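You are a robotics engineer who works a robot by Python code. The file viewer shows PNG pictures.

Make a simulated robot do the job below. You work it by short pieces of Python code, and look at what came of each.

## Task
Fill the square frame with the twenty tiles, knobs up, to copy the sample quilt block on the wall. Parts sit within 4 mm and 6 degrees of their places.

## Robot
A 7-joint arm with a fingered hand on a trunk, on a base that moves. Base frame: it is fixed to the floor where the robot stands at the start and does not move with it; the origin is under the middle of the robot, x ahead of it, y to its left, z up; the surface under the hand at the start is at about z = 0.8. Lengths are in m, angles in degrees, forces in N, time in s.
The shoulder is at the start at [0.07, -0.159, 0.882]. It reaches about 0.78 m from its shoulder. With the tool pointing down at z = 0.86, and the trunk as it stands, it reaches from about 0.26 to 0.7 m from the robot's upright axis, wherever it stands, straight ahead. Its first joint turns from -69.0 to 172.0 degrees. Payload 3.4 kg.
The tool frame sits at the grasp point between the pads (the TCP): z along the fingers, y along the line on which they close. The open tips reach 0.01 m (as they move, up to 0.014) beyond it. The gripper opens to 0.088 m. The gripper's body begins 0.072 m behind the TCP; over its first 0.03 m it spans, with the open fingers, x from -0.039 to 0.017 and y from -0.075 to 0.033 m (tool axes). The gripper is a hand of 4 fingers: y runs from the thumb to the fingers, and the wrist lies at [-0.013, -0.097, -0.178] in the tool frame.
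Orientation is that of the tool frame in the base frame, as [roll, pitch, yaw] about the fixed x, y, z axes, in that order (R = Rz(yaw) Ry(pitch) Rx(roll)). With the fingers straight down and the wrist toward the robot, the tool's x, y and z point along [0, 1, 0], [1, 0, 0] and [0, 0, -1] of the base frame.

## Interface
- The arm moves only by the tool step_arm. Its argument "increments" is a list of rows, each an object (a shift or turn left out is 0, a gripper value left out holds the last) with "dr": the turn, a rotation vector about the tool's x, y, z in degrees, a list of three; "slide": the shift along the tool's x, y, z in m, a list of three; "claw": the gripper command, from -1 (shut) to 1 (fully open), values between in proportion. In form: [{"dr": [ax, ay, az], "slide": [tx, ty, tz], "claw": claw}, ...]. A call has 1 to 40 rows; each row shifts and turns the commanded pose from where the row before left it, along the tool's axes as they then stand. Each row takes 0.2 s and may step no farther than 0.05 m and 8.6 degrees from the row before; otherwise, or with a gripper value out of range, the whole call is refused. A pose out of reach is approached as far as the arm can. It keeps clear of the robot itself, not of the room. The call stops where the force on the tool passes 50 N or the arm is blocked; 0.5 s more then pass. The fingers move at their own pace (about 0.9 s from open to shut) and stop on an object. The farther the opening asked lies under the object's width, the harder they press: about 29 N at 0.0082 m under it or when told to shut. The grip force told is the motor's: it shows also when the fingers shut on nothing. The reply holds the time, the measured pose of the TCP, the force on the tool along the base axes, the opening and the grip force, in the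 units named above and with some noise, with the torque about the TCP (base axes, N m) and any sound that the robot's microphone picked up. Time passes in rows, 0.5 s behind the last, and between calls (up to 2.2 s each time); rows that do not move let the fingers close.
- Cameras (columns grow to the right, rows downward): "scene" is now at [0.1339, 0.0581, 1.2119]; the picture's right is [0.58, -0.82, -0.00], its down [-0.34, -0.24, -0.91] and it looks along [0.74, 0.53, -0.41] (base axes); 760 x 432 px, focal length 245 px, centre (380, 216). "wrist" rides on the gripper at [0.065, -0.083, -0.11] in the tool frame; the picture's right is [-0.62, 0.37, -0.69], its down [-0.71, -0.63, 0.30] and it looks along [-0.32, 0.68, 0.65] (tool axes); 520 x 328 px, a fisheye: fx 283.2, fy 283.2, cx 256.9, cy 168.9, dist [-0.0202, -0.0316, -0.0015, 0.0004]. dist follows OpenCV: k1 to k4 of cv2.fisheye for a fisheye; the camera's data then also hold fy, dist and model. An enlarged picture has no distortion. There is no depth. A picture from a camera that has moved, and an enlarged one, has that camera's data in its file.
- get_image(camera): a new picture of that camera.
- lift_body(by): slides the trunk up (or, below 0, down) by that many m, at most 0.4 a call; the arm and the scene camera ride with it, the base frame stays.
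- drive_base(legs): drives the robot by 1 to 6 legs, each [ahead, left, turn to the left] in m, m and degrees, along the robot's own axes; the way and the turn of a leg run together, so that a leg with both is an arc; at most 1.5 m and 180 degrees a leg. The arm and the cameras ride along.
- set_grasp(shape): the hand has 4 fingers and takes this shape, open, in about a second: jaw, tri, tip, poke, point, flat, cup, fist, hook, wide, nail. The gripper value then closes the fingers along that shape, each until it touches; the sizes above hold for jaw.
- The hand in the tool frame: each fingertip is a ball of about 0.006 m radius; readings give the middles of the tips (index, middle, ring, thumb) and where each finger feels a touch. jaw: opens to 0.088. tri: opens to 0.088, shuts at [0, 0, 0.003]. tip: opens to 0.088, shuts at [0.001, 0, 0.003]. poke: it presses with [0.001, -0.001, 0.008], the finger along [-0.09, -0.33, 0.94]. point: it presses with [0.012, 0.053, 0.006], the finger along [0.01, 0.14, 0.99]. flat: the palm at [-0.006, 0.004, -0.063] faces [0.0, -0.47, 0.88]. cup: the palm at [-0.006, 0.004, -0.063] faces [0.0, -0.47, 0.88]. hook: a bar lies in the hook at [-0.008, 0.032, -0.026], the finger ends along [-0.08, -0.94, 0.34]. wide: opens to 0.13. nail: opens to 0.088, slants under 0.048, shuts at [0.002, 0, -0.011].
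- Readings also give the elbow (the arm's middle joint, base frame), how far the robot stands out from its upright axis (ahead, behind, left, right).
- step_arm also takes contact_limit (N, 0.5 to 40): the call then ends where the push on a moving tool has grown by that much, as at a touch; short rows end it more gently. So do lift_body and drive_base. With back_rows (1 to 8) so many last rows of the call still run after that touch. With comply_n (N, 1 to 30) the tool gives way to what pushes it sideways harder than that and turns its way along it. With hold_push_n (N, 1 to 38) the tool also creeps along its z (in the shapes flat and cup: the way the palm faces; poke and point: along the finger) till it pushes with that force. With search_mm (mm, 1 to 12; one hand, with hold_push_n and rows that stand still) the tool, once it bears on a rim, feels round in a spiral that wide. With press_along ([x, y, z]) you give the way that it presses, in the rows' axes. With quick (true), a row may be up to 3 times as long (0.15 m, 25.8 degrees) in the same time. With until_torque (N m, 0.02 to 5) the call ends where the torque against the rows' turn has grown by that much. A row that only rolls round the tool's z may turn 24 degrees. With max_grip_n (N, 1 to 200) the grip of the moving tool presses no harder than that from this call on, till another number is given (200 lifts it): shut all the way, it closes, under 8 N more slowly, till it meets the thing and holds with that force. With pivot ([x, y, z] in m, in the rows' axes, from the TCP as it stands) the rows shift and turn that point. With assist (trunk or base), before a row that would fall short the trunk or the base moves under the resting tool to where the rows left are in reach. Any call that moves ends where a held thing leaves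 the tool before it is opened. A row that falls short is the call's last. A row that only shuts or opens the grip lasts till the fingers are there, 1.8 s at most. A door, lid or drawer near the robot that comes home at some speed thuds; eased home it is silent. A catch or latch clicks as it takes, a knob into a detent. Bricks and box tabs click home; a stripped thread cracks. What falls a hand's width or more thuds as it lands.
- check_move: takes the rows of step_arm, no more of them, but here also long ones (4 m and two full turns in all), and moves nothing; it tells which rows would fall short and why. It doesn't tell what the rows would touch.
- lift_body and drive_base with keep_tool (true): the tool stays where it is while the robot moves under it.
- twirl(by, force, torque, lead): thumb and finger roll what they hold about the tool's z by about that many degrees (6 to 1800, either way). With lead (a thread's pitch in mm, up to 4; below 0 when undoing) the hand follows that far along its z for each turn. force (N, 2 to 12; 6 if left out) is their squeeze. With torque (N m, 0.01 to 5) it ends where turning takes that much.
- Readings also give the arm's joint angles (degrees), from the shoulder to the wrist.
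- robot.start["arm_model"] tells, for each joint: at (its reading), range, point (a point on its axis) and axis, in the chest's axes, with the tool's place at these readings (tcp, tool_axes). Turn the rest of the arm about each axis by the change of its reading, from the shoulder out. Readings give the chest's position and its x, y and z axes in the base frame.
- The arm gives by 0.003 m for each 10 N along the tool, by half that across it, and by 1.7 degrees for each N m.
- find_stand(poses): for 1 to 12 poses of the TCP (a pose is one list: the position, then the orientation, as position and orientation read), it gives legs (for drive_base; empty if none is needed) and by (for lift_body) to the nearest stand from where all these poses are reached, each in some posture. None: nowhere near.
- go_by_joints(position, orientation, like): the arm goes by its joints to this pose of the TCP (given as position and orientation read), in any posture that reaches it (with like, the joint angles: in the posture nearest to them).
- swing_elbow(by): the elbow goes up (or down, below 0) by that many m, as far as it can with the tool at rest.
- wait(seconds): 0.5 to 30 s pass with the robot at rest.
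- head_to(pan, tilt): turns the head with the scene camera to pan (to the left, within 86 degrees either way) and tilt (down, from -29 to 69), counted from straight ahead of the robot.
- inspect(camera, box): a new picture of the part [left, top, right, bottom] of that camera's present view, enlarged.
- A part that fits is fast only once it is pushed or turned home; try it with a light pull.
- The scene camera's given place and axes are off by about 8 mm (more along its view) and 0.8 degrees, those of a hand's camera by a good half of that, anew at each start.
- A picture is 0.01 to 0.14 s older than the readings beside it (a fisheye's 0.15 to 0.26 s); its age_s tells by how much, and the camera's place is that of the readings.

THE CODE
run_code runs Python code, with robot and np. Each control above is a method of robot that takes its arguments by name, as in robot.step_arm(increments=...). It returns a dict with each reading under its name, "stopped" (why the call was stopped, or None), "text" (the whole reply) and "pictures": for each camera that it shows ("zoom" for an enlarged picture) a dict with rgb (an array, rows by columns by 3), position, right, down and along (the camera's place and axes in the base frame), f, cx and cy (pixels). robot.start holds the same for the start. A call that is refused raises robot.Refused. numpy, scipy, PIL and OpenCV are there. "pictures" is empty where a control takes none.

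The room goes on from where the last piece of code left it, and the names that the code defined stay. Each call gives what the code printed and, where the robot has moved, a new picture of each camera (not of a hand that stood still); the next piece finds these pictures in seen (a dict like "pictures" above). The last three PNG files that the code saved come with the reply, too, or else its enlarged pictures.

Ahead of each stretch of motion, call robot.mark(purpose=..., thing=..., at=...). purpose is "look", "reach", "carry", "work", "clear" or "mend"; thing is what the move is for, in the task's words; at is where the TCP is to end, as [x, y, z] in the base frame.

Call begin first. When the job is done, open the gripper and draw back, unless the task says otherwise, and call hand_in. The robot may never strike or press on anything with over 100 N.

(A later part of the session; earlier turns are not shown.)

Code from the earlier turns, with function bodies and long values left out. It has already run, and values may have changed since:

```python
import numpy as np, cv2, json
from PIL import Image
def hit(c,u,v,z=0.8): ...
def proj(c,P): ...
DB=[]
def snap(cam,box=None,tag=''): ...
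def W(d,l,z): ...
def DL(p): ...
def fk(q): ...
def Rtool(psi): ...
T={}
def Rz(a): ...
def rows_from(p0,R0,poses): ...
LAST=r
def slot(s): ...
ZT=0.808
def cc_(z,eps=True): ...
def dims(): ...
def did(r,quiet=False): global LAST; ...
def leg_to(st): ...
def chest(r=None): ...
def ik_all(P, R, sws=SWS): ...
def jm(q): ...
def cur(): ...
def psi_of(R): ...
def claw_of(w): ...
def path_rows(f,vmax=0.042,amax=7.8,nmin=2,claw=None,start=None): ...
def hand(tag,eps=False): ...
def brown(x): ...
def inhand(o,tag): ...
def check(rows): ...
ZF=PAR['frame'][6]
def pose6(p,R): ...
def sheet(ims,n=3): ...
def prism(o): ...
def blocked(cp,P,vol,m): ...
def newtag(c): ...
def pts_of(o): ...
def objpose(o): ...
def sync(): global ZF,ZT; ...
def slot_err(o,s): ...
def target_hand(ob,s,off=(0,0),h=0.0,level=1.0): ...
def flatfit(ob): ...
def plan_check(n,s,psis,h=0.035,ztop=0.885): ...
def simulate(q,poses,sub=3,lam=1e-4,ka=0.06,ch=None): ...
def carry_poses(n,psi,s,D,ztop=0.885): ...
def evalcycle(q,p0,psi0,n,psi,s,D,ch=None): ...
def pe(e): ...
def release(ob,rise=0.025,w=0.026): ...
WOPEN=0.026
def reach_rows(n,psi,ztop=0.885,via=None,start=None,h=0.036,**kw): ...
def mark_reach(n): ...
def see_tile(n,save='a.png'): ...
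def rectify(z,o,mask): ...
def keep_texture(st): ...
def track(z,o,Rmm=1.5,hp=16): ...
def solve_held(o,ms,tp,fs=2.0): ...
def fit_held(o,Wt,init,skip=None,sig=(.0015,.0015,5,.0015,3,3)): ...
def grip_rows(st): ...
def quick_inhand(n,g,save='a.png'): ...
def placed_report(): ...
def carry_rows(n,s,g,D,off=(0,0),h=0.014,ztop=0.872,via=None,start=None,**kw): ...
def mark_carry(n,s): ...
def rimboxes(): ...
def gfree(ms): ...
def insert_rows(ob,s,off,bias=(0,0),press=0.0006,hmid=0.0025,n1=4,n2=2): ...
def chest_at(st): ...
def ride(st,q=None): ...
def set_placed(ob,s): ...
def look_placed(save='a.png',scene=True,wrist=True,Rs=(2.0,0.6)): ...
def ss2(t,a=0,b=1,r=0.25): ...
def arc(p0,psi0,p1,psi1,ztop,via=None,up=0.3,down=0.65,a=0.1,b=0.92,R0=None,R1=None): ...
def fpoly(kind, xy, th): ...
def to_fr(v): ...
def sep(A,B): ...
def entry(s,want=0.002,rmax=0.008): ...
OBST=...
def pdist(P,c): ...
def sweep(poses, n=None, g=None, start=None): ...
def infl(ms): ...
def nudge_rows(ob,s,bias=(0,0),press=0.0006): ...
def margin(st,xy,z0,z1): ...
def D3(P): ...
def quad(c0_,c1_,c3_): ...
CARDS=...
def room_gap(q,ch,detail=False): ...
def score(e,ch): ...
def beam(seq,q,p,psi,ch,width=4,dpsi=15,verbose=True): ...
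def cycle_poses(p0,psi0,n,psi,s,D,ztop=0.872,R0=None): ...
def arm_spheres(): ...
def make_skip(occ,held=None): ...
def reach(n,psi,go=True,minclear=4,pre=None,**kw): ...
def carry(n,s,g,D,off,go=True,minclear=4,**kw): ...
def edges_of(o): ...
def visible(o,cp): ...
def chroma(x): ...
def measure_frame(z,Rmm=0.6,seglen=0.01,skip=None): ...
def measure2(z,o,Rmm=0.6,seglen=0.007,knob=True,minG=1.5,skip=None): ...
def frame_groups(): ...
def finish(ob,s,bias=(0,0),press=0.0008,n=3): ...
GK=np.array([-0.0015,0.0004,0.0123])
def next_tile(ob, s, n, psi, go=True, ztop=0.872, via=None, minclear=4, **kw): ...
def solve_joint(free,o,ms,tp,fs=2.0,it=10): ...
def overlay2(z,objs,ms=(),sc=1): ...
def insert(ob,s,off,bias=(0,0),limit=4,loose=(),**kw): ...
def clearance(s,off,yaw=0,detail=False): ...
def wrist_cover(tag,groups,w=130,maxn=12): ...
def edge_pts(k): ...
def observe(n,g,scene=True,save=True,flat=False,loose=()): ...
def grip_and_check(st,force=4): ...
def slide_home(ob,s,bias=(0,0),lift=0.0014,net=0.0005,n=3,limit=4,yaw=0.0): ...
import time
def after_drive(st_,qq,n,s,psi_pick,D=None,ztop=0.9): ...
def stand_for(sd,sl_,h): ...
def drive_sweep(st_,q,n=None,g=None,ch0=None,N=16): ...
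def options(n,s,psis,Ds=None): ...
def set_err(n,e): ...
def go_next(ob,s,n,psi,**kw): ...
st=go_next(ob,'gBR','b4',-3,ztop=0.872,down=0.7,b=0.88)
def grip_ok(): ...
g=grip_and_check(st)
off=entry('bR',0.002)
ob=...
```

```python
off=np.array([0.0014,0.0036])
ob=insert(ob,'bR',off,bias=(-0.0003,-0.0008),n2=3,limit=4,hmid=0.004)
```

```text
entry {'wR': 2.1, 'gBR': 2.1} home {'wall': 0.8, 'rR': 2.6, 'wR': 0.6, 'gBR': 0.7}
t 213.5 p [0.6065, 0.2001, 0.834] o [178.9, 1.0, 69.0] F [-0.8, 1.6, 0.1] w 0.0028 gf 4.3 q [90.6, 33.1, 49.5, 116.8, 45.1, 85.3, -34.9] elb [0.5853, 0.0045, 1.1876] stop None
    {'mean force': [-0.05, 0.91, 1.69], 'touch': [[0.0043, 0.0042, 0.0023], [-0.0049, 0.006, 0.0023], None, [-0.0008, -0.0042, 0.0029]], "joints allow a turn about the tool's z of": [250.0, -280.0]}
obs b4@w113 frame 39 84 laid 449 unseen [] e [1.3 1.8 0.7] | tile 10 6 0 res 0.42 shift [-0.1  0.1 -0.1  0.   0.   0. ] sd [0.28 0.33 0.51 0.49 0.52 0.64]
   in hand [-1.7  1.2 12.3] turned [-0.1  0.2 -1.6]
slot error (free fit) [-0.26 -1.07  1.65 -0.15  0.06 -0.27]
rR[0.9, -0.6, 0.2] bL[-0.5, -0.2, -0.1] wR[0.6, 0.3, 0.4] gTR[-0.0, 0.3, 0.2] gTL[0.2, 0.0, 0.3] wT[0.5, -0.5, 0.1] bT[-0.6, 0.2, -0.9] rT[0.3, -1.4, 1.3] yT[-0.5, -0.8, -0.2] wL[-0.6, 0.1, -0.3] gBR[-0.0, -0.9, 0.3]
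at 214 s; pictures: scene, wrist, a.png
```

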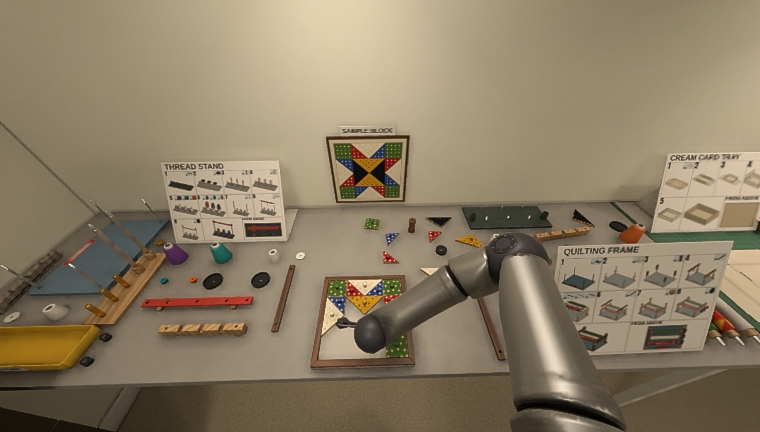

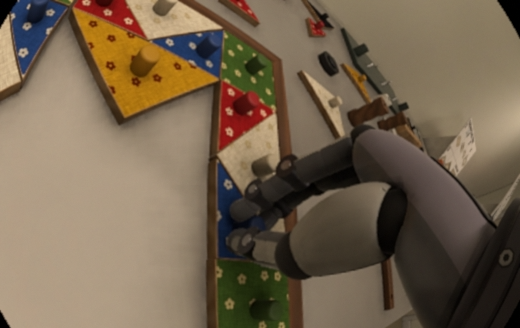

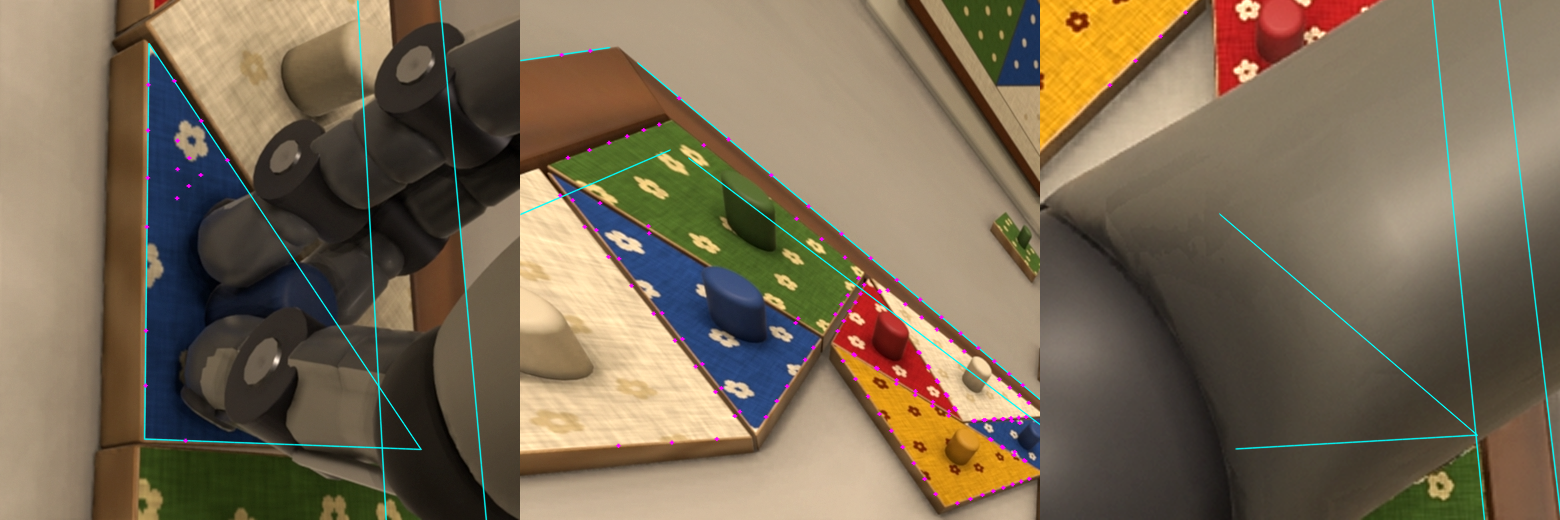

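```python
st=go_next(ob,'bR','w3',4,ztop=0.868,down=0.65,b=0.88)
```

```text
10 rows; every row is in reach ; gap (np.float64(9.4), 0, 'tips', 'w4') room [ 0.136  1.    10.   ] ; sim [101.  54.  37.  86.  48.  32. -91.] jm 29
    {"joints allow a turn about the tool's z of": [250.0, -280.0]}
t 218.5 p [0.8211, 0.0697, 0.8454] o [179.9, -0.1, 94.1] F [0.7, -0.5, 0.0] w 0.024 gf 0.0 q [103.0, 52.7, 33.9, 86.2, 47.1, 30.3, -87.7] elb [0.5595, -0.0913, 1.2223] stop None
    {'mean force': [-0.04, 0.27, -0.09], "joints allow a turn about the tool's z of": [100.0, -90.0]}
see w3 27 res 0.032 shift [ 0.5 -1.4  0.2 -0.2] sd [0.14 0.09 0.1  0.21] in hand [-2.8 -1.3 36.7]
grip gap (np.float64(19.9), 0, 'ring', 'spool2') knob z 0.8087 hand [0.8212 0.07   0.8455] [0.8211 0.0697 0.8454] room [ 0.137  1.    10.   ]
at 219 s; pictures: scene, wrist, a.png
```

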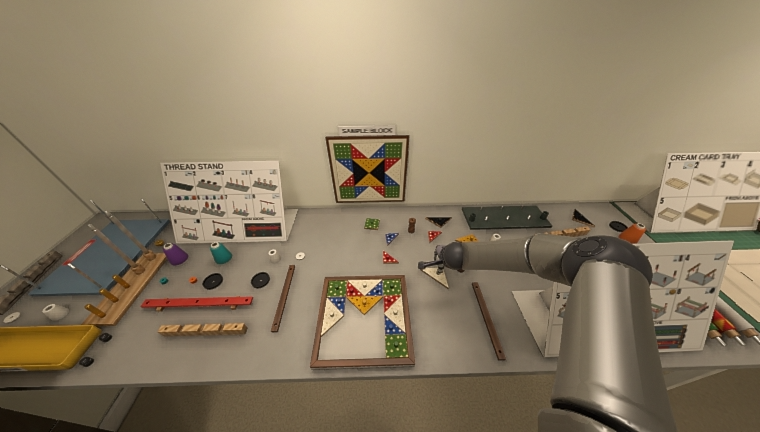

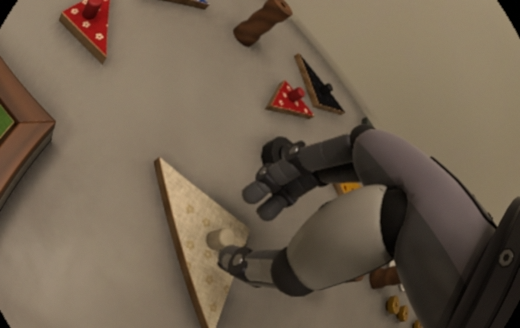

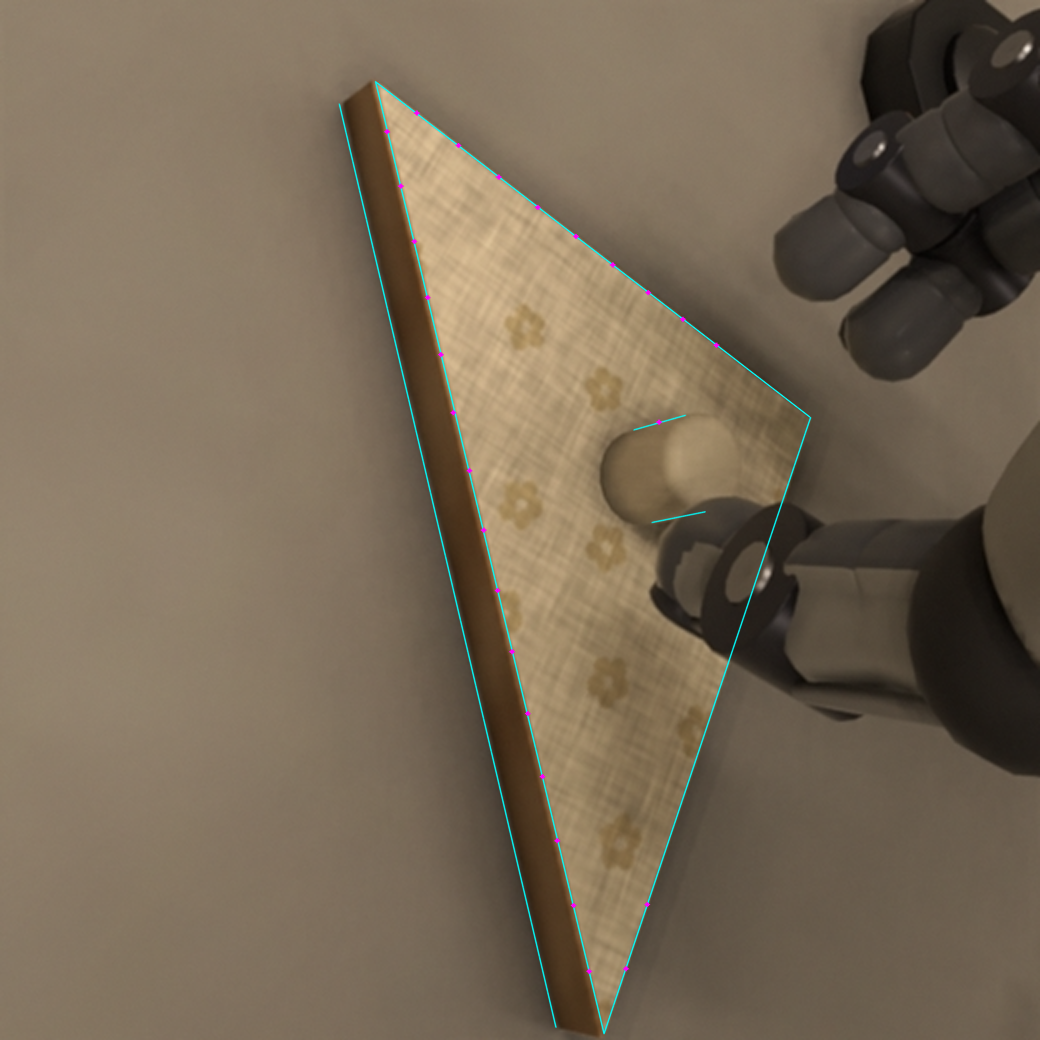

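```python
g=grip_and_check(st)
off=entry('wB',0.0025)
if grip_ok(): ob=carry('w3','wB',g,44,off,ztop=0.876,up=0.25,down=0.72,b=0.86,a=0.12)
```

```text
t 221.3 p [0.8176, 0.0691, 0.8195] o [179.9, -0.1, 94.1] F [-0.3, 0.2, -0.5] w 0.0004 gf 4.1 q [98.0, 51.6, 35.2, 83.5, 42.7, 28.8, -83.3] elb [0.5633, -0.0816, 1.2077] stop None
    {'mean force': [-0.12, 0.08, 0.41], 'touch': [[0.0044, 0.0054, 0.0041], [-0.0043, 0.0055, 0.0038], None, [-0.0002, -0.003, 0.0031]], "joints allow a turn about the tool's z of": [100.0, -90.0]}
in hand [-0.5  2.  11.4] turn vs expected [-0.  -0.1  0.5] pts 24 112 res 0.3 sd [0.01 0.01 0.03 0.02 0.06 0.06]
entry wB [2. 0.] {'wall': 2.9, 'gBR': 2.7} home {'wall': 0.9, 'gBR': 2.7}
15 rows; every row is in reach ; gap (np.float64(17.1), 11, 'tile', 'g4') room [ 0.135  1.    10.   ] ; sim [ 97.  40.  42. 128.  17.  51. -79.] jm 58
t 225.0 p [0.5453, 0.2597, 0.8521] o [-179.7, -0.2, 138.5] F [0.4, 0.5, -0.5] w 0.0003 gf 4.0 q [97.5, 39.4, 41.3, 127.7, 17.0, 50.2, -77.8] elb [0.5809, -0.0273, 1.2161] stop None
    {'mean force': [0.07, -0.07, 0.15], 'touch': [[0.0041, 0.0062, 0.0042], [-0.0042, 0.0063, 0.0038], None, [0.0003, -0.0035, 0.0032]], "joints allow a turn about the tool's z of": [320.0, -230.0]}
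obs w3@w117 frame 74 73 laid 282 unseen ['gBR', 'bR'] e [-0.7 -0.1  1.8] | tile 27 12 11 res 0.37 shift [ 1.5 -0.6 -1.2 -2.3 -1.6 -0.5] sd [0.19 0.14 0.21 0.28 0.31 0.5 ]
   in hand [-0.5  2.  12.1] turned [ 2.3 -0.  -0.1]
slot error [ 2.97 -0.58 -0.09 16.95 -1.88  1.77]
rR[0.8, -0.8, 0.0] bL[-0.4, -0.1, -0.1] wR[0.2, 0.2, 0.4] gTR[-0.1, 0.2, 0.2] gTL[0.2, 0.1, 0.2] wT[0.6, -0.5, 0.1] bT[-0.6, 0.2, -0.7] rT[0.4, -1.3, 1.4] yT[-0.4, -0.8, -0.3] wL[-0.7, 0.1, -0.3] gBR[-0.0, -0.9, 0.3] bR[-0.3, -1.1, 1.6]
at 225 s; pictures: scene, wrist, a.png
```

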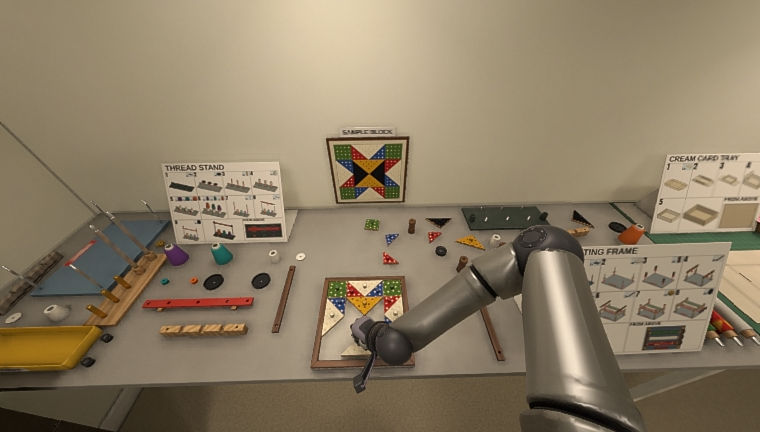

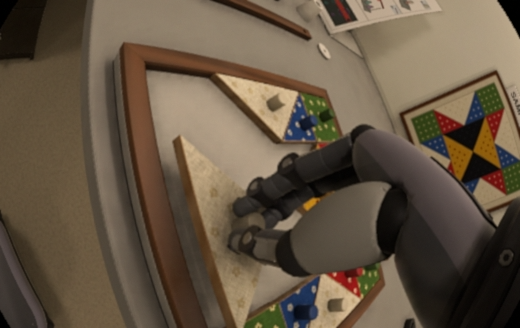

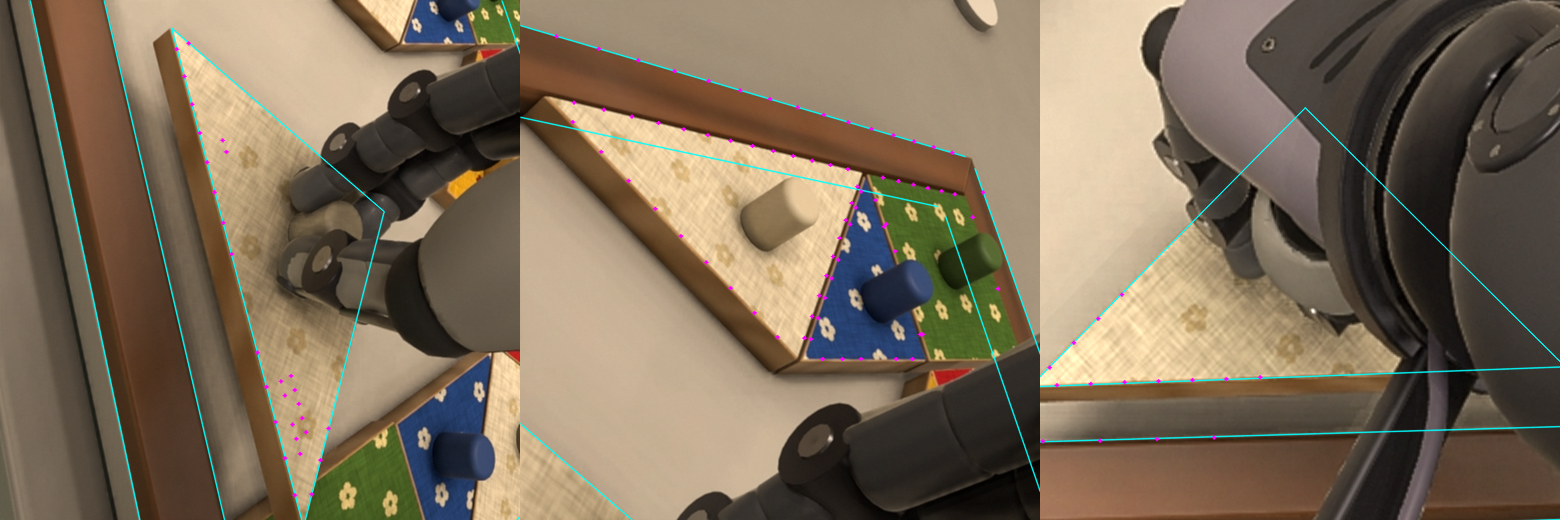

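```python
off=np.array([0.003,0.0003])
ob=insert(ob,'wB',off,bias=(-0.0008,-0.0002),n2=3,limit=4,hmid=0.004)
```

```text
entry {'wall': 3.1, 'gBR': 2.8} home {'wall': 0.1, 'gBR': 2.6}
t 227.2 p [0.5418, 0.2607, 0.8351] o [177.4, 0.0, 138.4] F [1.8, -0.5, 2.1] w 0.0003 gf 4.4 q [92.3, 39.5, 41.4, 126.8, 8.3, 53.0, -74.0] elb [0.5833, -0.0291, 1.1977] stop None
    {'mean force': [1.09, -0.29, 1.53], 'touch': [[0.0055, 0.0058, 0.0035], [-0.0052, 0.0066, 0.0033], None, [0.0008, -0.0058, 0.0065]], "joints allow a turn about the tool's z of": [330.0, -230.0]}
obs w3@w119 frame 60 72 laid 295 unseen ['gBR'] e [-0.  -0.9  0.6] | tile 43 112 12 res 0.34 shift [-0.3 -0.2  0.   0.1  0.   0. ] sd [0.1  0.12 0.05 0.1  0.05 0.08]
   in hand [-0.7  2.3 12.1] turned [ 0.3  0.1 -0.3]
slot error (free fit) [-0.67 -0.09  0.18 -0.06 -0.04 -0.04]
rR[0.7, -1.7, 0.0] bL[-0.4, 0.0, -0.1] wR[0.2, 0.2, 0.5] gTR[-0.2, 0.1, 0.2] gTL[0.1, 0.2, 0.2] wT[0.6, -0.5, 0.1] bT[-0.5, 0.2, -0.7] rT[0.4, -1.3, 1.4] yT[-0.4, -0.9, -0.3] wL[-0.8, 0.2, -0.3] gBR[-0.0, -0.9, 0.3] bR[-1.0, -1.3, 1.3]
at 227 s; pictures: scene, wrist, a.png
```

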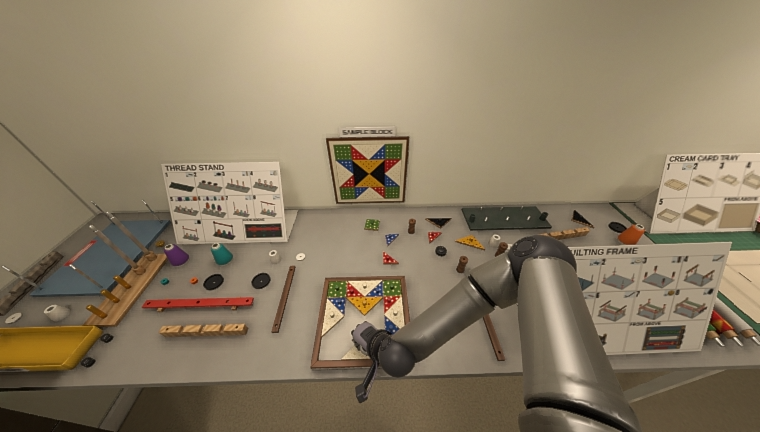

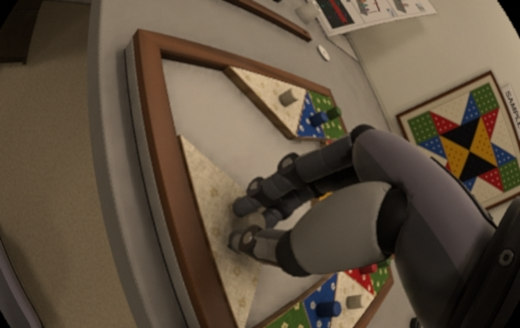

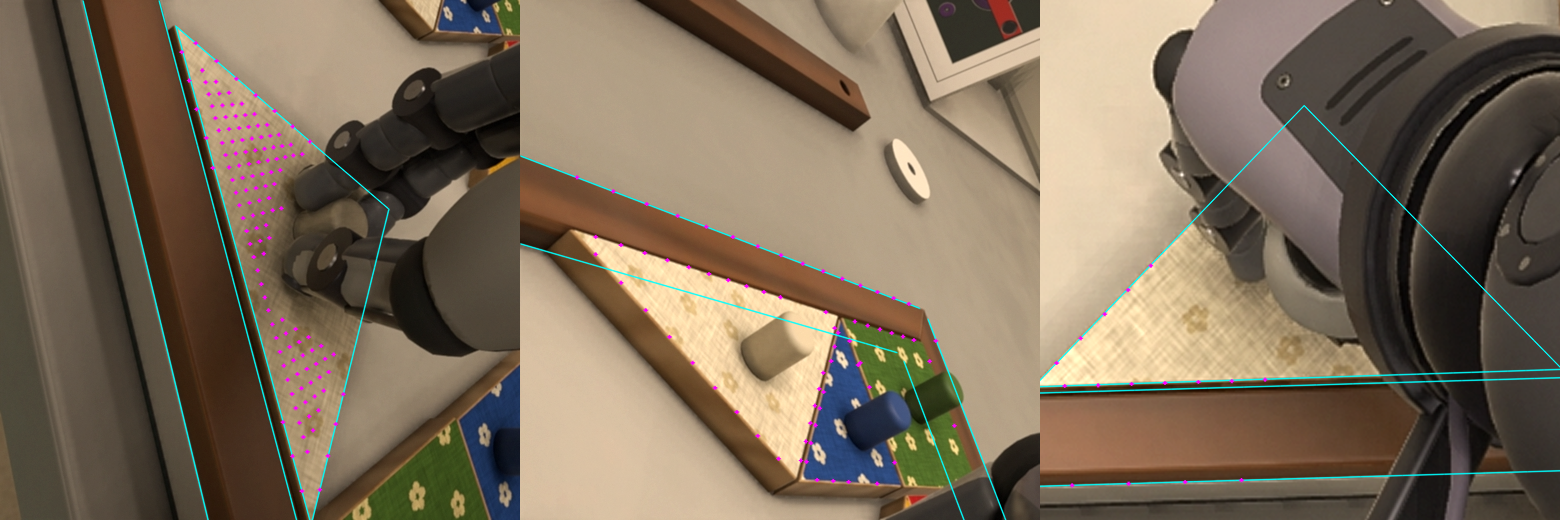

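```python
t0=time.time()
sq=[('g3','gBL'),('r2','rL'),('r3','rB'),('b3','bB'),('k1','kL'),('y2','yB')]
for st_ in [stand_for(0.56,-0.2,55),stand_for(0.545,-0.175,60),stand_for(0.56,-0.2,65)]:
    ch2=chest_at(st_); p0=np.r_[slot('kR')[:2],ZF+0.012]
    for ps0 in (60,):
        qq,el,D_=ik_all((ch2[1].T@(p0-ch2[0]))[None],(ch2[1].T@Rtool(ps0))[None],np.array([50.])); q0=qq[0,0][0]; print('==',st_,q0.round(0))
        b=beam(sq,q0,p0,ps0,ch2,width=3,dpsi=20,verbose=True)
print(time.time()-t0)
```

```text
== (np.float64(0.39), np.float64(-0.166), 55) [102.  25.  32. 127.  25.  66. -42.]
total 38.2
  6.5 gap 51 body 131 step 16 g3 gBL psi 65 D 9 jm 24 24 q4 [ 41. 130.] err 0 trav 627 [88, 32, 10, 41, 34, -19, -62] [102, 1, 39, 106, 39, 53, -51]
  3.5 gap 151 body 184 step 4 r2 rL psi -15 D 91 jm 25 32 q4 [ 95. 116.] err 0 trav 345 [101, 34, 30, 95, 71, 66, -28] [103, 9, 35, 108, 33, 48, -53]
  6.1 gap 126 body 179 step 12 r3 rB psi -35 D -87 jm 31 31 q4 [ 91. 125.] err 0 trav 607 [111, 58, 14, 91, 70, 59, -35] [92, 19, 49, 92, 133, 64, 57]
  7.3 gap 123 body 279 step 13 b3 bB psi -55 D -7 jm 17 17 q4 [48. 94.] err 0 trav 489 [86, 30, 38, 48, 100, 77, -39] [87, -6, 52, 66, 114, 90, 14]
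  7.5 gap 43 body 194 step 12 k1 kL psi -55 D 91 jm 18 34 q4 [ 62. 119.] err 0 trav 639 [96, 58, 26, 62, 90, 62, -48] [100, 11, 40, 109, 52, 69, -35]
  7.4 gap 70 body 188 step 13 y2 yB psi -115 D 25 jm 23 31 q4 [ 72. 122.] err 0 trav 704 [105, 75, 21, 72, 109, 78, -11] [89, 8, 51, 75, 124, 83, 30]
== (np.float64(0.373), np.float64(-0.156), 60) [103.  36.  28. 130.  20.  66. -43.]
total 39.5
  7.1 gap 51 body 123 step 16 g3 gBL psi 65 D 9 jm 34 34 q4 [ 38. 133.] err 0 trav 673 [86, 41, 13, 38, 32, -21, -64] [102, 11, 37, 112, 35, 55, -50]
  3.7 gap 169 body 185 step 7 r2 rL psi -35 D 91 jm 35 38 q4 [ 88. 119.] err 0 trav 365 [99, 42, 34, 88, 80, 73, -23] [101, 15, 37, 111, 42, 61, -43]
  6.1 gap 117 body 188 step 13 r3 rB psi -55 D -87 jm 29 29 q4 [ 80. 123.] err 0 trav 614 [107, 65, 19, 80, 82, 66, -34] [95, 34, 45, 101, 135, 52, 68]
  5.2 gap 123 body 266 step 15 b3 bB psi -55 D -7 jm 27 27 q4 [ 50. 103.] err 0 trav 518 [87, 38, 37, 50, 100, 75, -40] [90, 4, 50, 75, 114, 87, 16]
  7.1 gap 43 body 191 step 13 k1 kL psi -55 D 91 jm 27 44 q4 [ 58. 122.] err 0 trav 711 [95, 63, 23, 58, 93, 59, -53] [101, 21, 37, 114, 48, 69, -33]
  10.4 gap 40 body 165 step 21 y2 yB psi -95 D 25 jm 11 31 q4 [ 78. 127.] err 1 trav 827 [131, 92, 8, 78, 82, 83, -22] [92, 16, 49, 85, 113, 84, 21]
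== (np.float64(0.387), np.float64(-0.196), 65) [103.  35.  29. 127.  25.  66. -42.]
total 39.8
  6.7 gap 51 body 141 step 16 g3 gBL psi 65 D 9 jm 35 35 q4 [ 41. 130.] err 0 trav 669 [88, 41, 8, 41, 39, -19, -65] [101, 12, 38, 106, 39, 53, -52]
  3.7 gap 150 body 211 step 6 r2 rL psi -35 D 91 jm 35 38 q4 [ 85. 114.] err 0 trav 366 [98, 42, 34, 85, 84, 74, -23] [101, 15, 38, 105, 46, 60, -45]
  6.1 gap 117 body 205 step 12 r3 rB psi -55 D -87 jm 26 26 q4 [ 82. 120.] err 0 trav 614 [108, 67, 19, 82, 83, 68, -30] [95, 34, 46, 96, 138, 52, 68]
  5.2 gap 123 body 284 step 15 b3 bB psi -55 D -7 jm 25 26 q4 [48. 98.] err 0 trav 517 [86, 39, 37, 48, 102, 76, -40] [88, 3, 50, 66, 117, 89, 13]
  7.0 gap 43 body 208 step 12 k1 kL psi -55 D 91 jm 25 43 q4 [ 62. 119.] err 0 trav 702 [99, 67, 21, 62, 92, 61, -48] [101, 20, 37, 109, 52, 68, -34]
  11.1 gap 130 body 115 step 26 y2 yB psi -35 D 25 jm 10 20 q4 [ 99. 133.] err 0 trav 756 [150, 66, -45, 106, 53, 43, -18] [97, 11, 43, 99, 86, 81, -6]
49.543028354644775
at 227 s; pictures: none, as the robot has not moved
```

```python
ts=newtag('s'); cs=snap('scene',None,ts); z1=snap('scene',[545,190,660,255],ts); Image.fromarray(z1['rgb']).resize((1520,864),Image.LANCZOS).save('a.png')
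z2=snap('scene',[440,185,580,262],ts); Image.fromarray(z2['rgb']).resize((1520,864),Image.LANCZOS).save('b.png')
print(len(DB), [k for k in DB[-1] if k!='rgb'])
```

```text
538 ['position', 'right', 'down', 'along', 'f', 'cx', 'cy', 'age_s', 'cam', 'tag', 'read', 'id']
at 227 s; pictures: a.png, b.png
```

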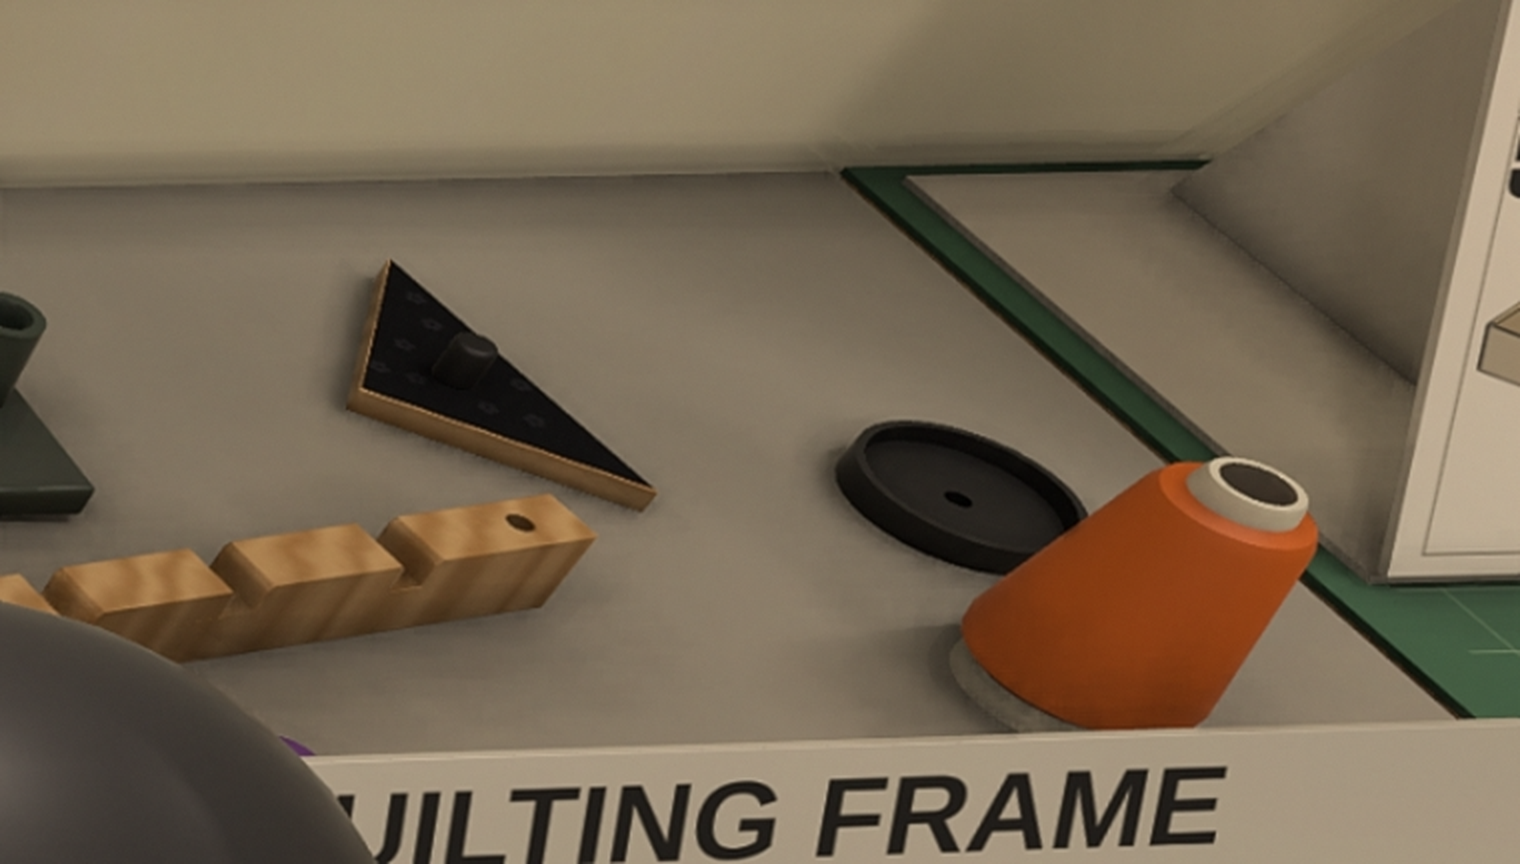

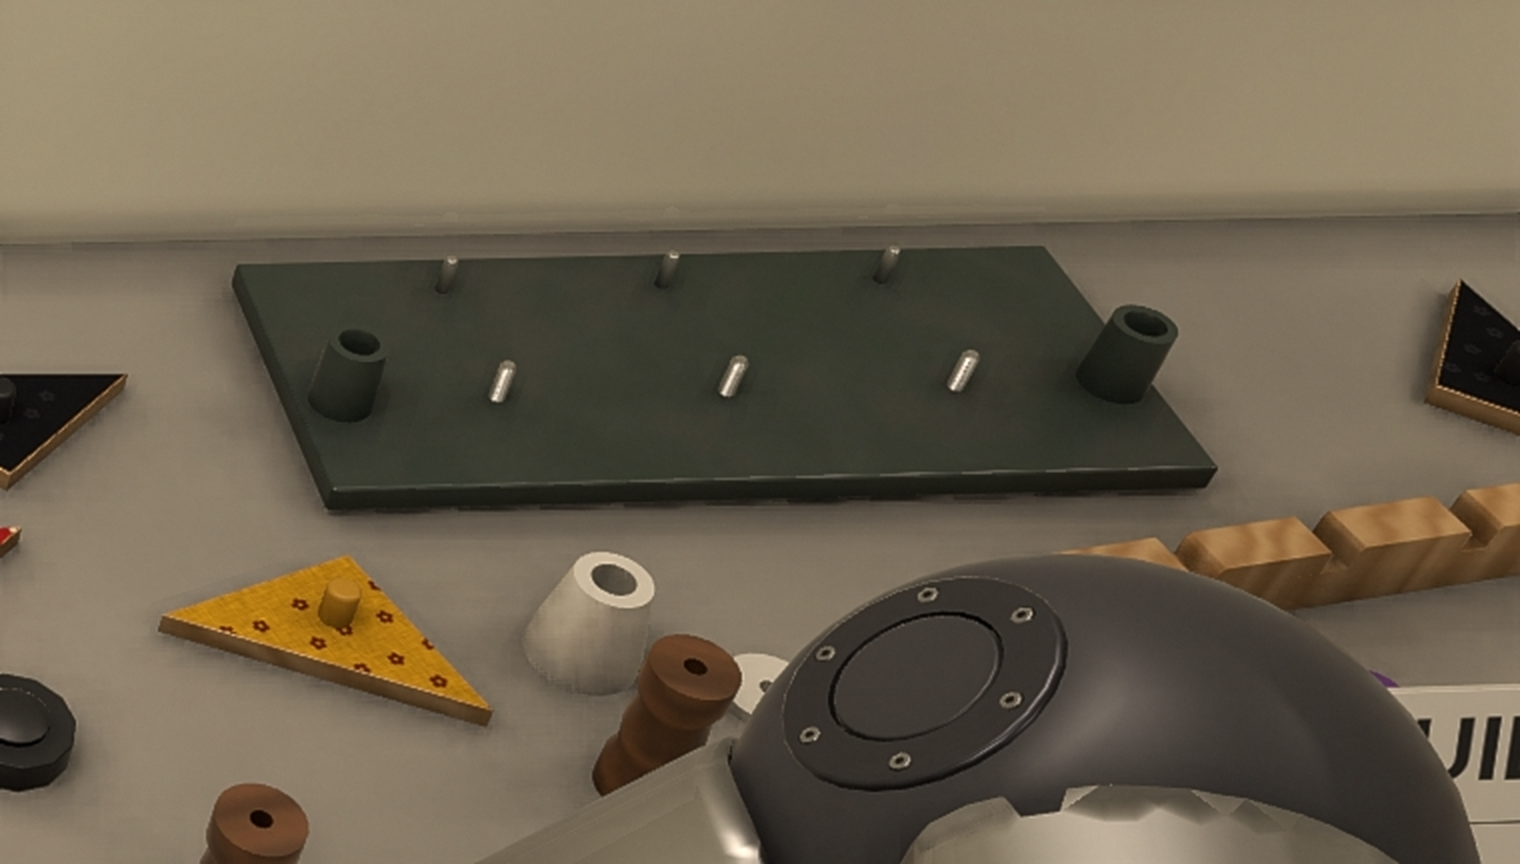

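```python
c1=cc_(z1); c2=cc_(z2)
def H(c,u,v,z=0.8005): return np.ravel(hit(c,u/2,v/2,z))
def height(c,base,u,v):
    zs=np.linspace(0.8,1.15,701); P=np.c_[np.tile(base[:2],(701,1)),zs]; e=np.linalg.norm(proj(c,P)-np.array([u,v])/2,axis=1); return zs[e.argmin()],e.min()
for nm,c,b,t,zb in (('sockL',c2,(342,398),(359,343),0.812),('sockR',c2,(1115,378),(1146,322),0.812),('orange',c1,(1060,680),(1257,484),0.8005),('blockR',c1,(541,607),(596,538),0.8005),('card3',c1,(1375,580),(1375,580),0.8005),('k2knob',c1,(458,372),(475,346),0.809),('dish',c1,(955,505),(955,505),0.8005),('wall',c1,(500,178),(500,178),0.8005)):
    p=H(c,*b,zb); print(nm,p.round(3),np.round(DL(p),3),height(c,p,*t))
print(T['k2'])
```

```text
sockL [ 1.109 -0.07   0.812] [ 1.07  -0.299] (np.float64(0.8400000000000001), np.float64(0.5997423239678742))
sockR [ 1.168 -0.363  0.812] [ 1.067 -0.598] (np.float64(0.8400000000000001), np.float64(0.9550661915751739))
orange [ 1.096 -0.642  0.8  ] [ 0.939 -0.855] (np.float64(0.881), np.float64(1.7708466531563998))
blockR [ 1.103 -0.507  0.8  ] [ 0.974 -0.725] (np.float64(0.8295), np.float64(0.1767265610994965))
card3 [ 1.156 -0.756  0.8  ] [ 0.974 -0.98 ] (np.float64(0.8005), np.float64(1.374858882450988e-12))
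k2knob [ 1.201 -0.518  0.809] [ 1.067 -0.757] (np.float64(0.8195), np.float64(0.824187483105472))
dish [ 1.171 -0.65   0.8  ] [ 1.01 -0.88] (np.float64(0.8005), np.float64(1.374858882450988e-12))
wall [ 1.321 -0.583  0.8  ] [ 1.171 -0.845] (np.float64(0.8005), np.float64(1.313639603311756e-12))
[  1.19742334  -0.51553768 108.13205646]
at 227 s; pictures: none, as the robot has not moved
```

```python
OBST+= [('sockL',np.array([1.109,-0.070]),0.014,0.842),('sockR',np.array([1.168,-0.363]),0.014,0.842),('orange',np.array([1.096,-0.642]),0.035,0.884)]
for l_ in np.arange(-0.72,-0.5,0.03): OBST.append(('block',W(0.985,l_,0)[:2],0.018,0.832))
for l_ in (-0.36,-0.45,-0.54):
    for d_ in (1.07,1.135): OBST.append(('peg',W(d_,l_,0)[:2],0.006,0.832))
a_,u_,v_,lu_,lv_=CARDS[1]; CARDS.append((W(0.974,-0.975,0.8),u_,v_,lu_,lv_))
def drive_poses(leg,q,start=None,N=16):
    x,y,h=start or LAST['robot x, y, heading']; zc=chest()[0][2]; out=[]
    for t in np.linspace(0,1,N+1):
        a=np.radians(leg[2]*t); V=np.eye(2) if abs(a)<1e-6 else np.array([[np.sin(a),-(1-np.cos(a))],[1-np.cos(a),np.sin(a)]])/a
        xy=np.array([x,y])+Rz(h)[:2,:2]@V@(np.array(leg[:2])*t); ch_=(np.r_[xy,zc],Rz(h+leg[2]*t)); p_,R_,_,_=fk(q); out.append((ch_,(ch_[0]+ch_[1]@p_,ch_[1]@R_)))
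    return out
def leg_between(s0,s1):
    p0=W(s0[0],s0[1],0)[:2]; p1=W(s1[0],s1[1],0)[:2]; h=12+s0[2]; th=s1[2]-s0[2]; dl=Rz(-h)[:2,:2]@(p1-p0); a=np.radians(th)
    V=np.eye(2) if abs(a)<1e-4 else np.array([[np.sin(a),-(1-np.cos(a))],[1-np.cos(a),np.sin(a)]])/a
    v=np.linalg.solve(V,dl); return [float(v[0]),float(v[1]),float(th)],(p0[0],p0[1],h)
q=np.array(LAST['joint angles']); p,R=cur(); ch=chest(); ps=psi_of(R); print(ps,ch[0])
for C_ in [(0.46,-0.3,10),(0.45,-0.36,10),(0.44,-0.42,15),(0.43,-0.48,20)]:
  for mid in [(0.72,0.0,0.93,10),(0.74,-0.03,0.93,0)]:
    f=arc(p,ps,W(*mid[:3]),mid[3],mid[2],R0=R,up=0.5); P=[f(x) for x in np.linspace(0,1,9)[1:]]; Q=simulate(q,P,ch=ch); q1=Q[-1]
    dp=drive_poses(leg_to(C_),q1); rg=min(room_gap(q1,c_,True) for c_,_ in dp); p2,R2=dp[-1][1]; ch2=chest_at(C_)
    print('C',C_,'mid',mid,q1.round(0),'drive room',np.round(rg,3),'hand',np.round(DL(p2),3),round(psi_of(R2)),'things',sweep([x[1] for x in dp[1:]],None,None,start=dp[0][1]))
    for psi in (-30,-10,10,30):
        f=arc(p2,psi_of(R2),np.r_[T['k2'][:2],ZT+0.035],psi,0.925,R0=R2,down=0.55); P=[f(x) for x in np.linspace(0,1,13)[1:]]+[(np.r_[T['k2'][:2],ZT+0.012],Rtool(psi))]
        Q=simulate(q1,P,ch=ch2); err=max(np.linalg.norm(ch2[0]+ch2[1]@fk(a)[0]-b[0]) for a,b in zip(Q,P))
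        print('    psi',psi,Q[-1].round(0),'jm',round(jm(Q).min()),'err',round(err*1e3,1),'room',np.round(min(room_gap(x,ch2,True) for x in Q),3),sweep(P,'k2',None,start=(p2,R2)))
```

```text
48.40000000000002 [0.1746 0.1326 1.2091]
C (0.46, -0.3, 10) mid (0.72, 0.0, 0.93, 10) [118.  58.  37. 120.  44.  54. -83.] drive room [0.036 1.    8.   ] hand [ 0.975 -0.425] 6 things (np.float64(51.5), 9, 'tips', 'spool3')
    psi -30 [  88.   56.   34.   51.   82.   23. -106.] jm 47 err 0.0 room [ 0.055  1.    14.   ] (np.float64(23.9), 12, 'ring', 'block')
    psi -10 [  84.   60.   43.   49.  110.   14. -156.] jm 16 err 0.1 room [ 0.04  1.   13.  ] (np.float64(23.9), 12, 'ring', 'block')
    psi 10 [  53.   73.   99.   58.   82.   23. -170.] jm 2 err 26.5 room [4.0e-03 1.0e+00 1.2e+01] (np.float64(23.9), 12, 'ring', 'block')
    psi 30 [ 72.  45.  -6.  17.  65. -49. -87.] jm 4 err 914.1 room [8.0e-03 1.0e+00 1.4e+01] (np.float64(11.9), 12, 'palm', 'orange')
C (0.46, -0.3, 10) mid (0.74, -0.03, 0.93, 0) [117.  59.  38. 115.  47.  57. -80.] drive room [0.041 1.    9.   ] hand [ 0.993 -0.457] -4 things (np.float64(51.5), 8, 'tips', 'spool3')
    psi -30 [  88.   56.   36.   51.   81.   24. -106.] jm 50 err 0.0 room [ 0.054  1.    14.   ] (np.float64(23.9), 12, 'ring', 'block')
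    psi -10 [  83.   61.   44.   49.  109.   15. -156.] jm 16 err 0.1 room [ 0.039  1.    13.   ] (np.float64(23.9), 12, 'ring', 'block')
    psi 10 [  55.   72.   95.   58.   84.   22. -171.] jm 1 err 20.8 room [3.0e-03 1.0e+00 1.3e+01] (np.float64(23.9), 12, 'ring', 'block')
    psi 30 [  89.   72.   43.   70.   82.    4. -167.] jm 3 err 175.4 room [ 0.016  1.    11.   ] (np.float64(11.9), 12, 'palm', 'orange')
C (0.45, -0.36, 10) mid (0.72, 0.0, 0.93, 10) [118.  58.  37. 120.  44.  54. -83.] drive room [0.024 1.    7.   ] hand [ 0.965 -0.485] 6 things (np.float64(51.5), 8, 'tips', 'spool3')
    psi -30 [ 91.  53.  35.  61.  68.  30. -89.] jm 50 err 0.0 room [0.061 2.    4.   ] (np.float64(23.9), 12, 'ring', 'block')
    psi -10 [  93.   56.   31.   60.   78.   15. -115.] jm 48 err 0.0 room [0.053 2.    4.   ] (np.float64(23.9), 12, 'ring', 'block')
    psi 10 [  66.   67.   81.   59.   90.   21. -170.] jm 2 err 7.2 room [7.0e-03 1.0e+00 1.3e+01] (np.float64(23.9), 12, 'ring', 'block')
    psi 30 [ 85.  49.  17.  37.  34. -34. -86.] jm 1 err 361.5 room [0.023 2.    4.   ] (np.float64(11.9), 12, 'palm', 'orange')
C (0.45, -0.36, 10) mid (0.74, -0.03, 0.93, 0) [117.  59.  38. 115.  47.  57. -80.] drive room [0.028 1.    8.   ] hand [ 0.983 -0.517] -4 things (np.float64(51.5), 7, 'tips', 'spool3')
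    psi -30 [ 91.  54.  36.  61.  68.  31. -90.] jm 52 err 0.0 room [0.061 2.    4.   ] (np.float64(23.9), 12, 'ring', 'block')
    psi -10 [  92.   56.   33.   60.   77.   15. -116.] jm 50 err 0.0 room [0.053 2.    4.   ] (np.float64(23.9), 12, 'ring', 'block')
    psi 10 [  67.   67.   79.   59.   90.   21. -169.] jm 3 err 7.8 room [9.0e-03 1.0e+00 1.3e+01] (np.float64(23.9), 12, 'ring', 'block')
    psi 30 [ 86.  41.  -6.  37.  63. -40. -94.] jm 3 err 100.2 room [ 0.043  1.    12.   ] (np.float64(11.9), 12, 'palm', 'orange')
C (0.44, -0.42, 15) mid (0.72, 0.0, 0.93, 10) [118.  58.  37. 120.  44.  54. -83.] drive room [0.013 1.    7.   ] hand [ 0.964 -0.5  ] 11 things (np.float64(51.5), 8, 'tips', 'spool3')
    psi -30 [ 95.  56.  34.  69.  60.  36. -78.] jm 50 err 0.0 room [0.061 2.    4.   ] (np.float64(23.9), 12, 'ring', 'block')
    psi -10 [ 96.  60.  32.  70.  58.  22. -94.] jm 47 err 0.0 room [0.053 2.    4.   ] (np.float64(23.9), 12, 'ring', 'block')
    psi 10 [  95.   62.   32.   65.  100.    8. -154.] jm 18 err 0.1 room [0.048 2.    4.   ] (np.float64(23.9), 12, 'ring', 'block')
    psi 30 [  50.   89.  114.   70.   60.   33. -172.] jm 0 err 239.0 room [0.015 3.    6.   ] (np.float64(11.9), 12, 'palm', 'orange')
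C (0.44, -0.42, 15) mid (0.74, -0.03, 0.93, 0) [117.  59.  38. 115.  47.  57. -80.] drive room [0.024 1.    8.   ] hand [ 0.985 -0.53 ] 1 things (np.float64(51.5), 6, 'tips', 'spool3')
    psi -30 [ 94.  56.  35.  69.  60.  37. -78.] jm 52 err 0.0 room [0.061 2.    4.   ] (np.float64(23.9), 12, 'ring', 'block')
    psi -10 [ 96.  61.  33.  70.  58.  22. -95.] jm 49 err 0.0 room [0.053 2.    4.   ] (np.float64(23.9), 12, 'ring', 'block')
    psi 10 [  94.   63.   33.   65.   99.    9. -154.] jm 18 err 0.1 room [0.048 2.    4.   ] (np.float64(23.9), 12, 'ring', 'block')
    psi 30 [  91.   71.   44.   73.   84.    8. -164.] jm 2 err 45.5 room [ 0.049  1.    12.   ] (np.float64(11.9), 12, 'palm', 'orange')
C (0.43, -0.48, 20) mid (0.72, 0.0, 0.93, 10) [118.  58.  37. 120.  44.  54. -83.] drive room [3.e-03 1.e+00 7.e+00] hand [ 0.959 -0.514] 16 things (np.float64(51.5), 7, 'tips', 'spool3')
    psi -30 [ 96.  57.  34.  74.  57.  42. -71.] jm 50 err 0.0 room [0.061 2.    4.   ] (np.float64(23.9), 12, 'ring', 'block')
    psi -10 [ 98.  62.  32.  76.  50.  28. -84.] jm 47 err 0.0 room [0.053 2.    4.   ] (np.float64(23.9), 12, 'ring', 'block')
    psi 10 [  99.   65.   30.   73.   60.   12. -111.] jm 43 err 0.0 room [0.048 2.    4.   ] (np.float64(23.9), 12, 'ring', 'block')
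    psi 30 [  81.   73.   59.   73.   90.   14. -170.] jm 2 err 11.7 room [ 0.053  1.    14.   ] (np.float64(11.9), 12, 'palm', 'orange')
C (0.43, -0.48, 20) mid (0.74, -0.03, 0.93, 0) [117.  59.  38. 115.  47.  57. -80.] drive room [0.013 1.    7.   ] hand [ 0.982 -0.542] 6 things (np.float64(51.5), 6, 'tips', 'spool3')
    psi -30 [ 96.  58.  35.  74.  57.  42. -71.] jm 51 err 0.0 room [0.061 2.    4.   ] (np.float64(23.9), 12, 'ring', 'block')
    psi -10 [ 98.  63.  33.  76.  50.  29. -84.] jm 49 err 0.0 room [0.053 2.    4.   ] (np.float64(23.9), 12, 'ring', 'block')
    psi 10 [  98.   65.   31.   73.   60.   13. -112.] jm 46 err 0.0 room [0.048 2.    4.   ] (np.float64(23.9), 12, 'ring', 'block')
    psi 30 [  84.   73.   55.   74.   89.   13. -168.] jm 4 err 11.8 room [0.055 2.    4.   ] (np.float64(11.9), 12, 'palm', 'orange')
at 227 s; pictures: none, as the robot has not moved
```

```python
C_=(0.45,-0.35,10)
ph,Rh=cur(); up=np.array([0,0,1.]); pre=[(ph+up*0.0008,Rh),(ph+up*0.0008,Rh),(ph+up*0.005,Rh),(ph+up*0.017,Rh)]
rows0=rows_from(ph,Rh,pre); rows0[0]['claw']=claw_of(WOPEN)
f=arc(pre[-1][0],psi_of(Rh),W(0.785,-0.03,0.94),-10,0.94,R0=Rh,up=0.6,down=0.95,a=0.05,b=1.0); rows,poses=path_rows(f,start=pre[-1])
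Q=simulate(LAST['joint angles'],pre+poses); ch=chest(); c_=check(rows0+rows); rg=min(room_gap(x,ch,True) for x in Q); print(len(rows),c_,rg,Q[-1].round(0),sweep(poses,None,None,start=pre[-1]))
dp=drive_poses(leg_to(C_),Q[-1],N=30); rg2=min(room_gap(Q[-1],c__,True) for c__,_ in dp); print('drive',np.round(leg_to(C_),3),rg2,np.round(DL(dp[-1][1][0]),3))
assert c_.startswith('every') and rg[0]>0.03
set_placed(ob,'wB')
robot.mark(purpose='clear',thing='the cream tile just set',at=[float(x) for x in pre[-1][0]])
did(robot.step_arm(increments=rows0),True)
mark_reach('k2'); r=did(robot.step_arm(increments=rows))
q1=np.array(LAST['joint angles']); dp=drive_poses(leg_to(C_),q1,N=30); rg2=min(room_gap(q1,c__,True) for c__,_ in dp); print('drive',np.round(leg_to(C_),3),rg2,np.round(DL(dp[-1][1][0]),3))
```

```text
11 every row is in reach (np.float64(0.18032797547020105), 1, 13) [113.  51.  42. 103.  56.  59. -78.] (np.float64(36.2), 2, 'tips', 'g4')
drive [ 0.158 -0.487 -3.3  ] (np.float64(0.06098090566557442), 1, 9) [ 1.028 -0.509]
    {"joints allow a turn about the tool's z of": [330.0, -230.0]}
t 231.9 p [0.7751, 0.1356, 0.9383] o [-180.0, 0.0, 80.4] F [-1.1, 0.3, 0.7] w 0.0267 gf 0.0 q [111.9, 51.7, 43.8, 103.0, 54.9, 59.7, -78.6] elb [0.559, -0.0871, 1.262] stop None
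    {"joints allow a turn about the tool's z of": [130.0, -50.0]}
drive [ 0.159 -0.487 -3.3  ] (np.float64(0.060787582343783175), 1, 9) [ 1.028 -0.509]
at 232 s; pictures: scene, wrist
```

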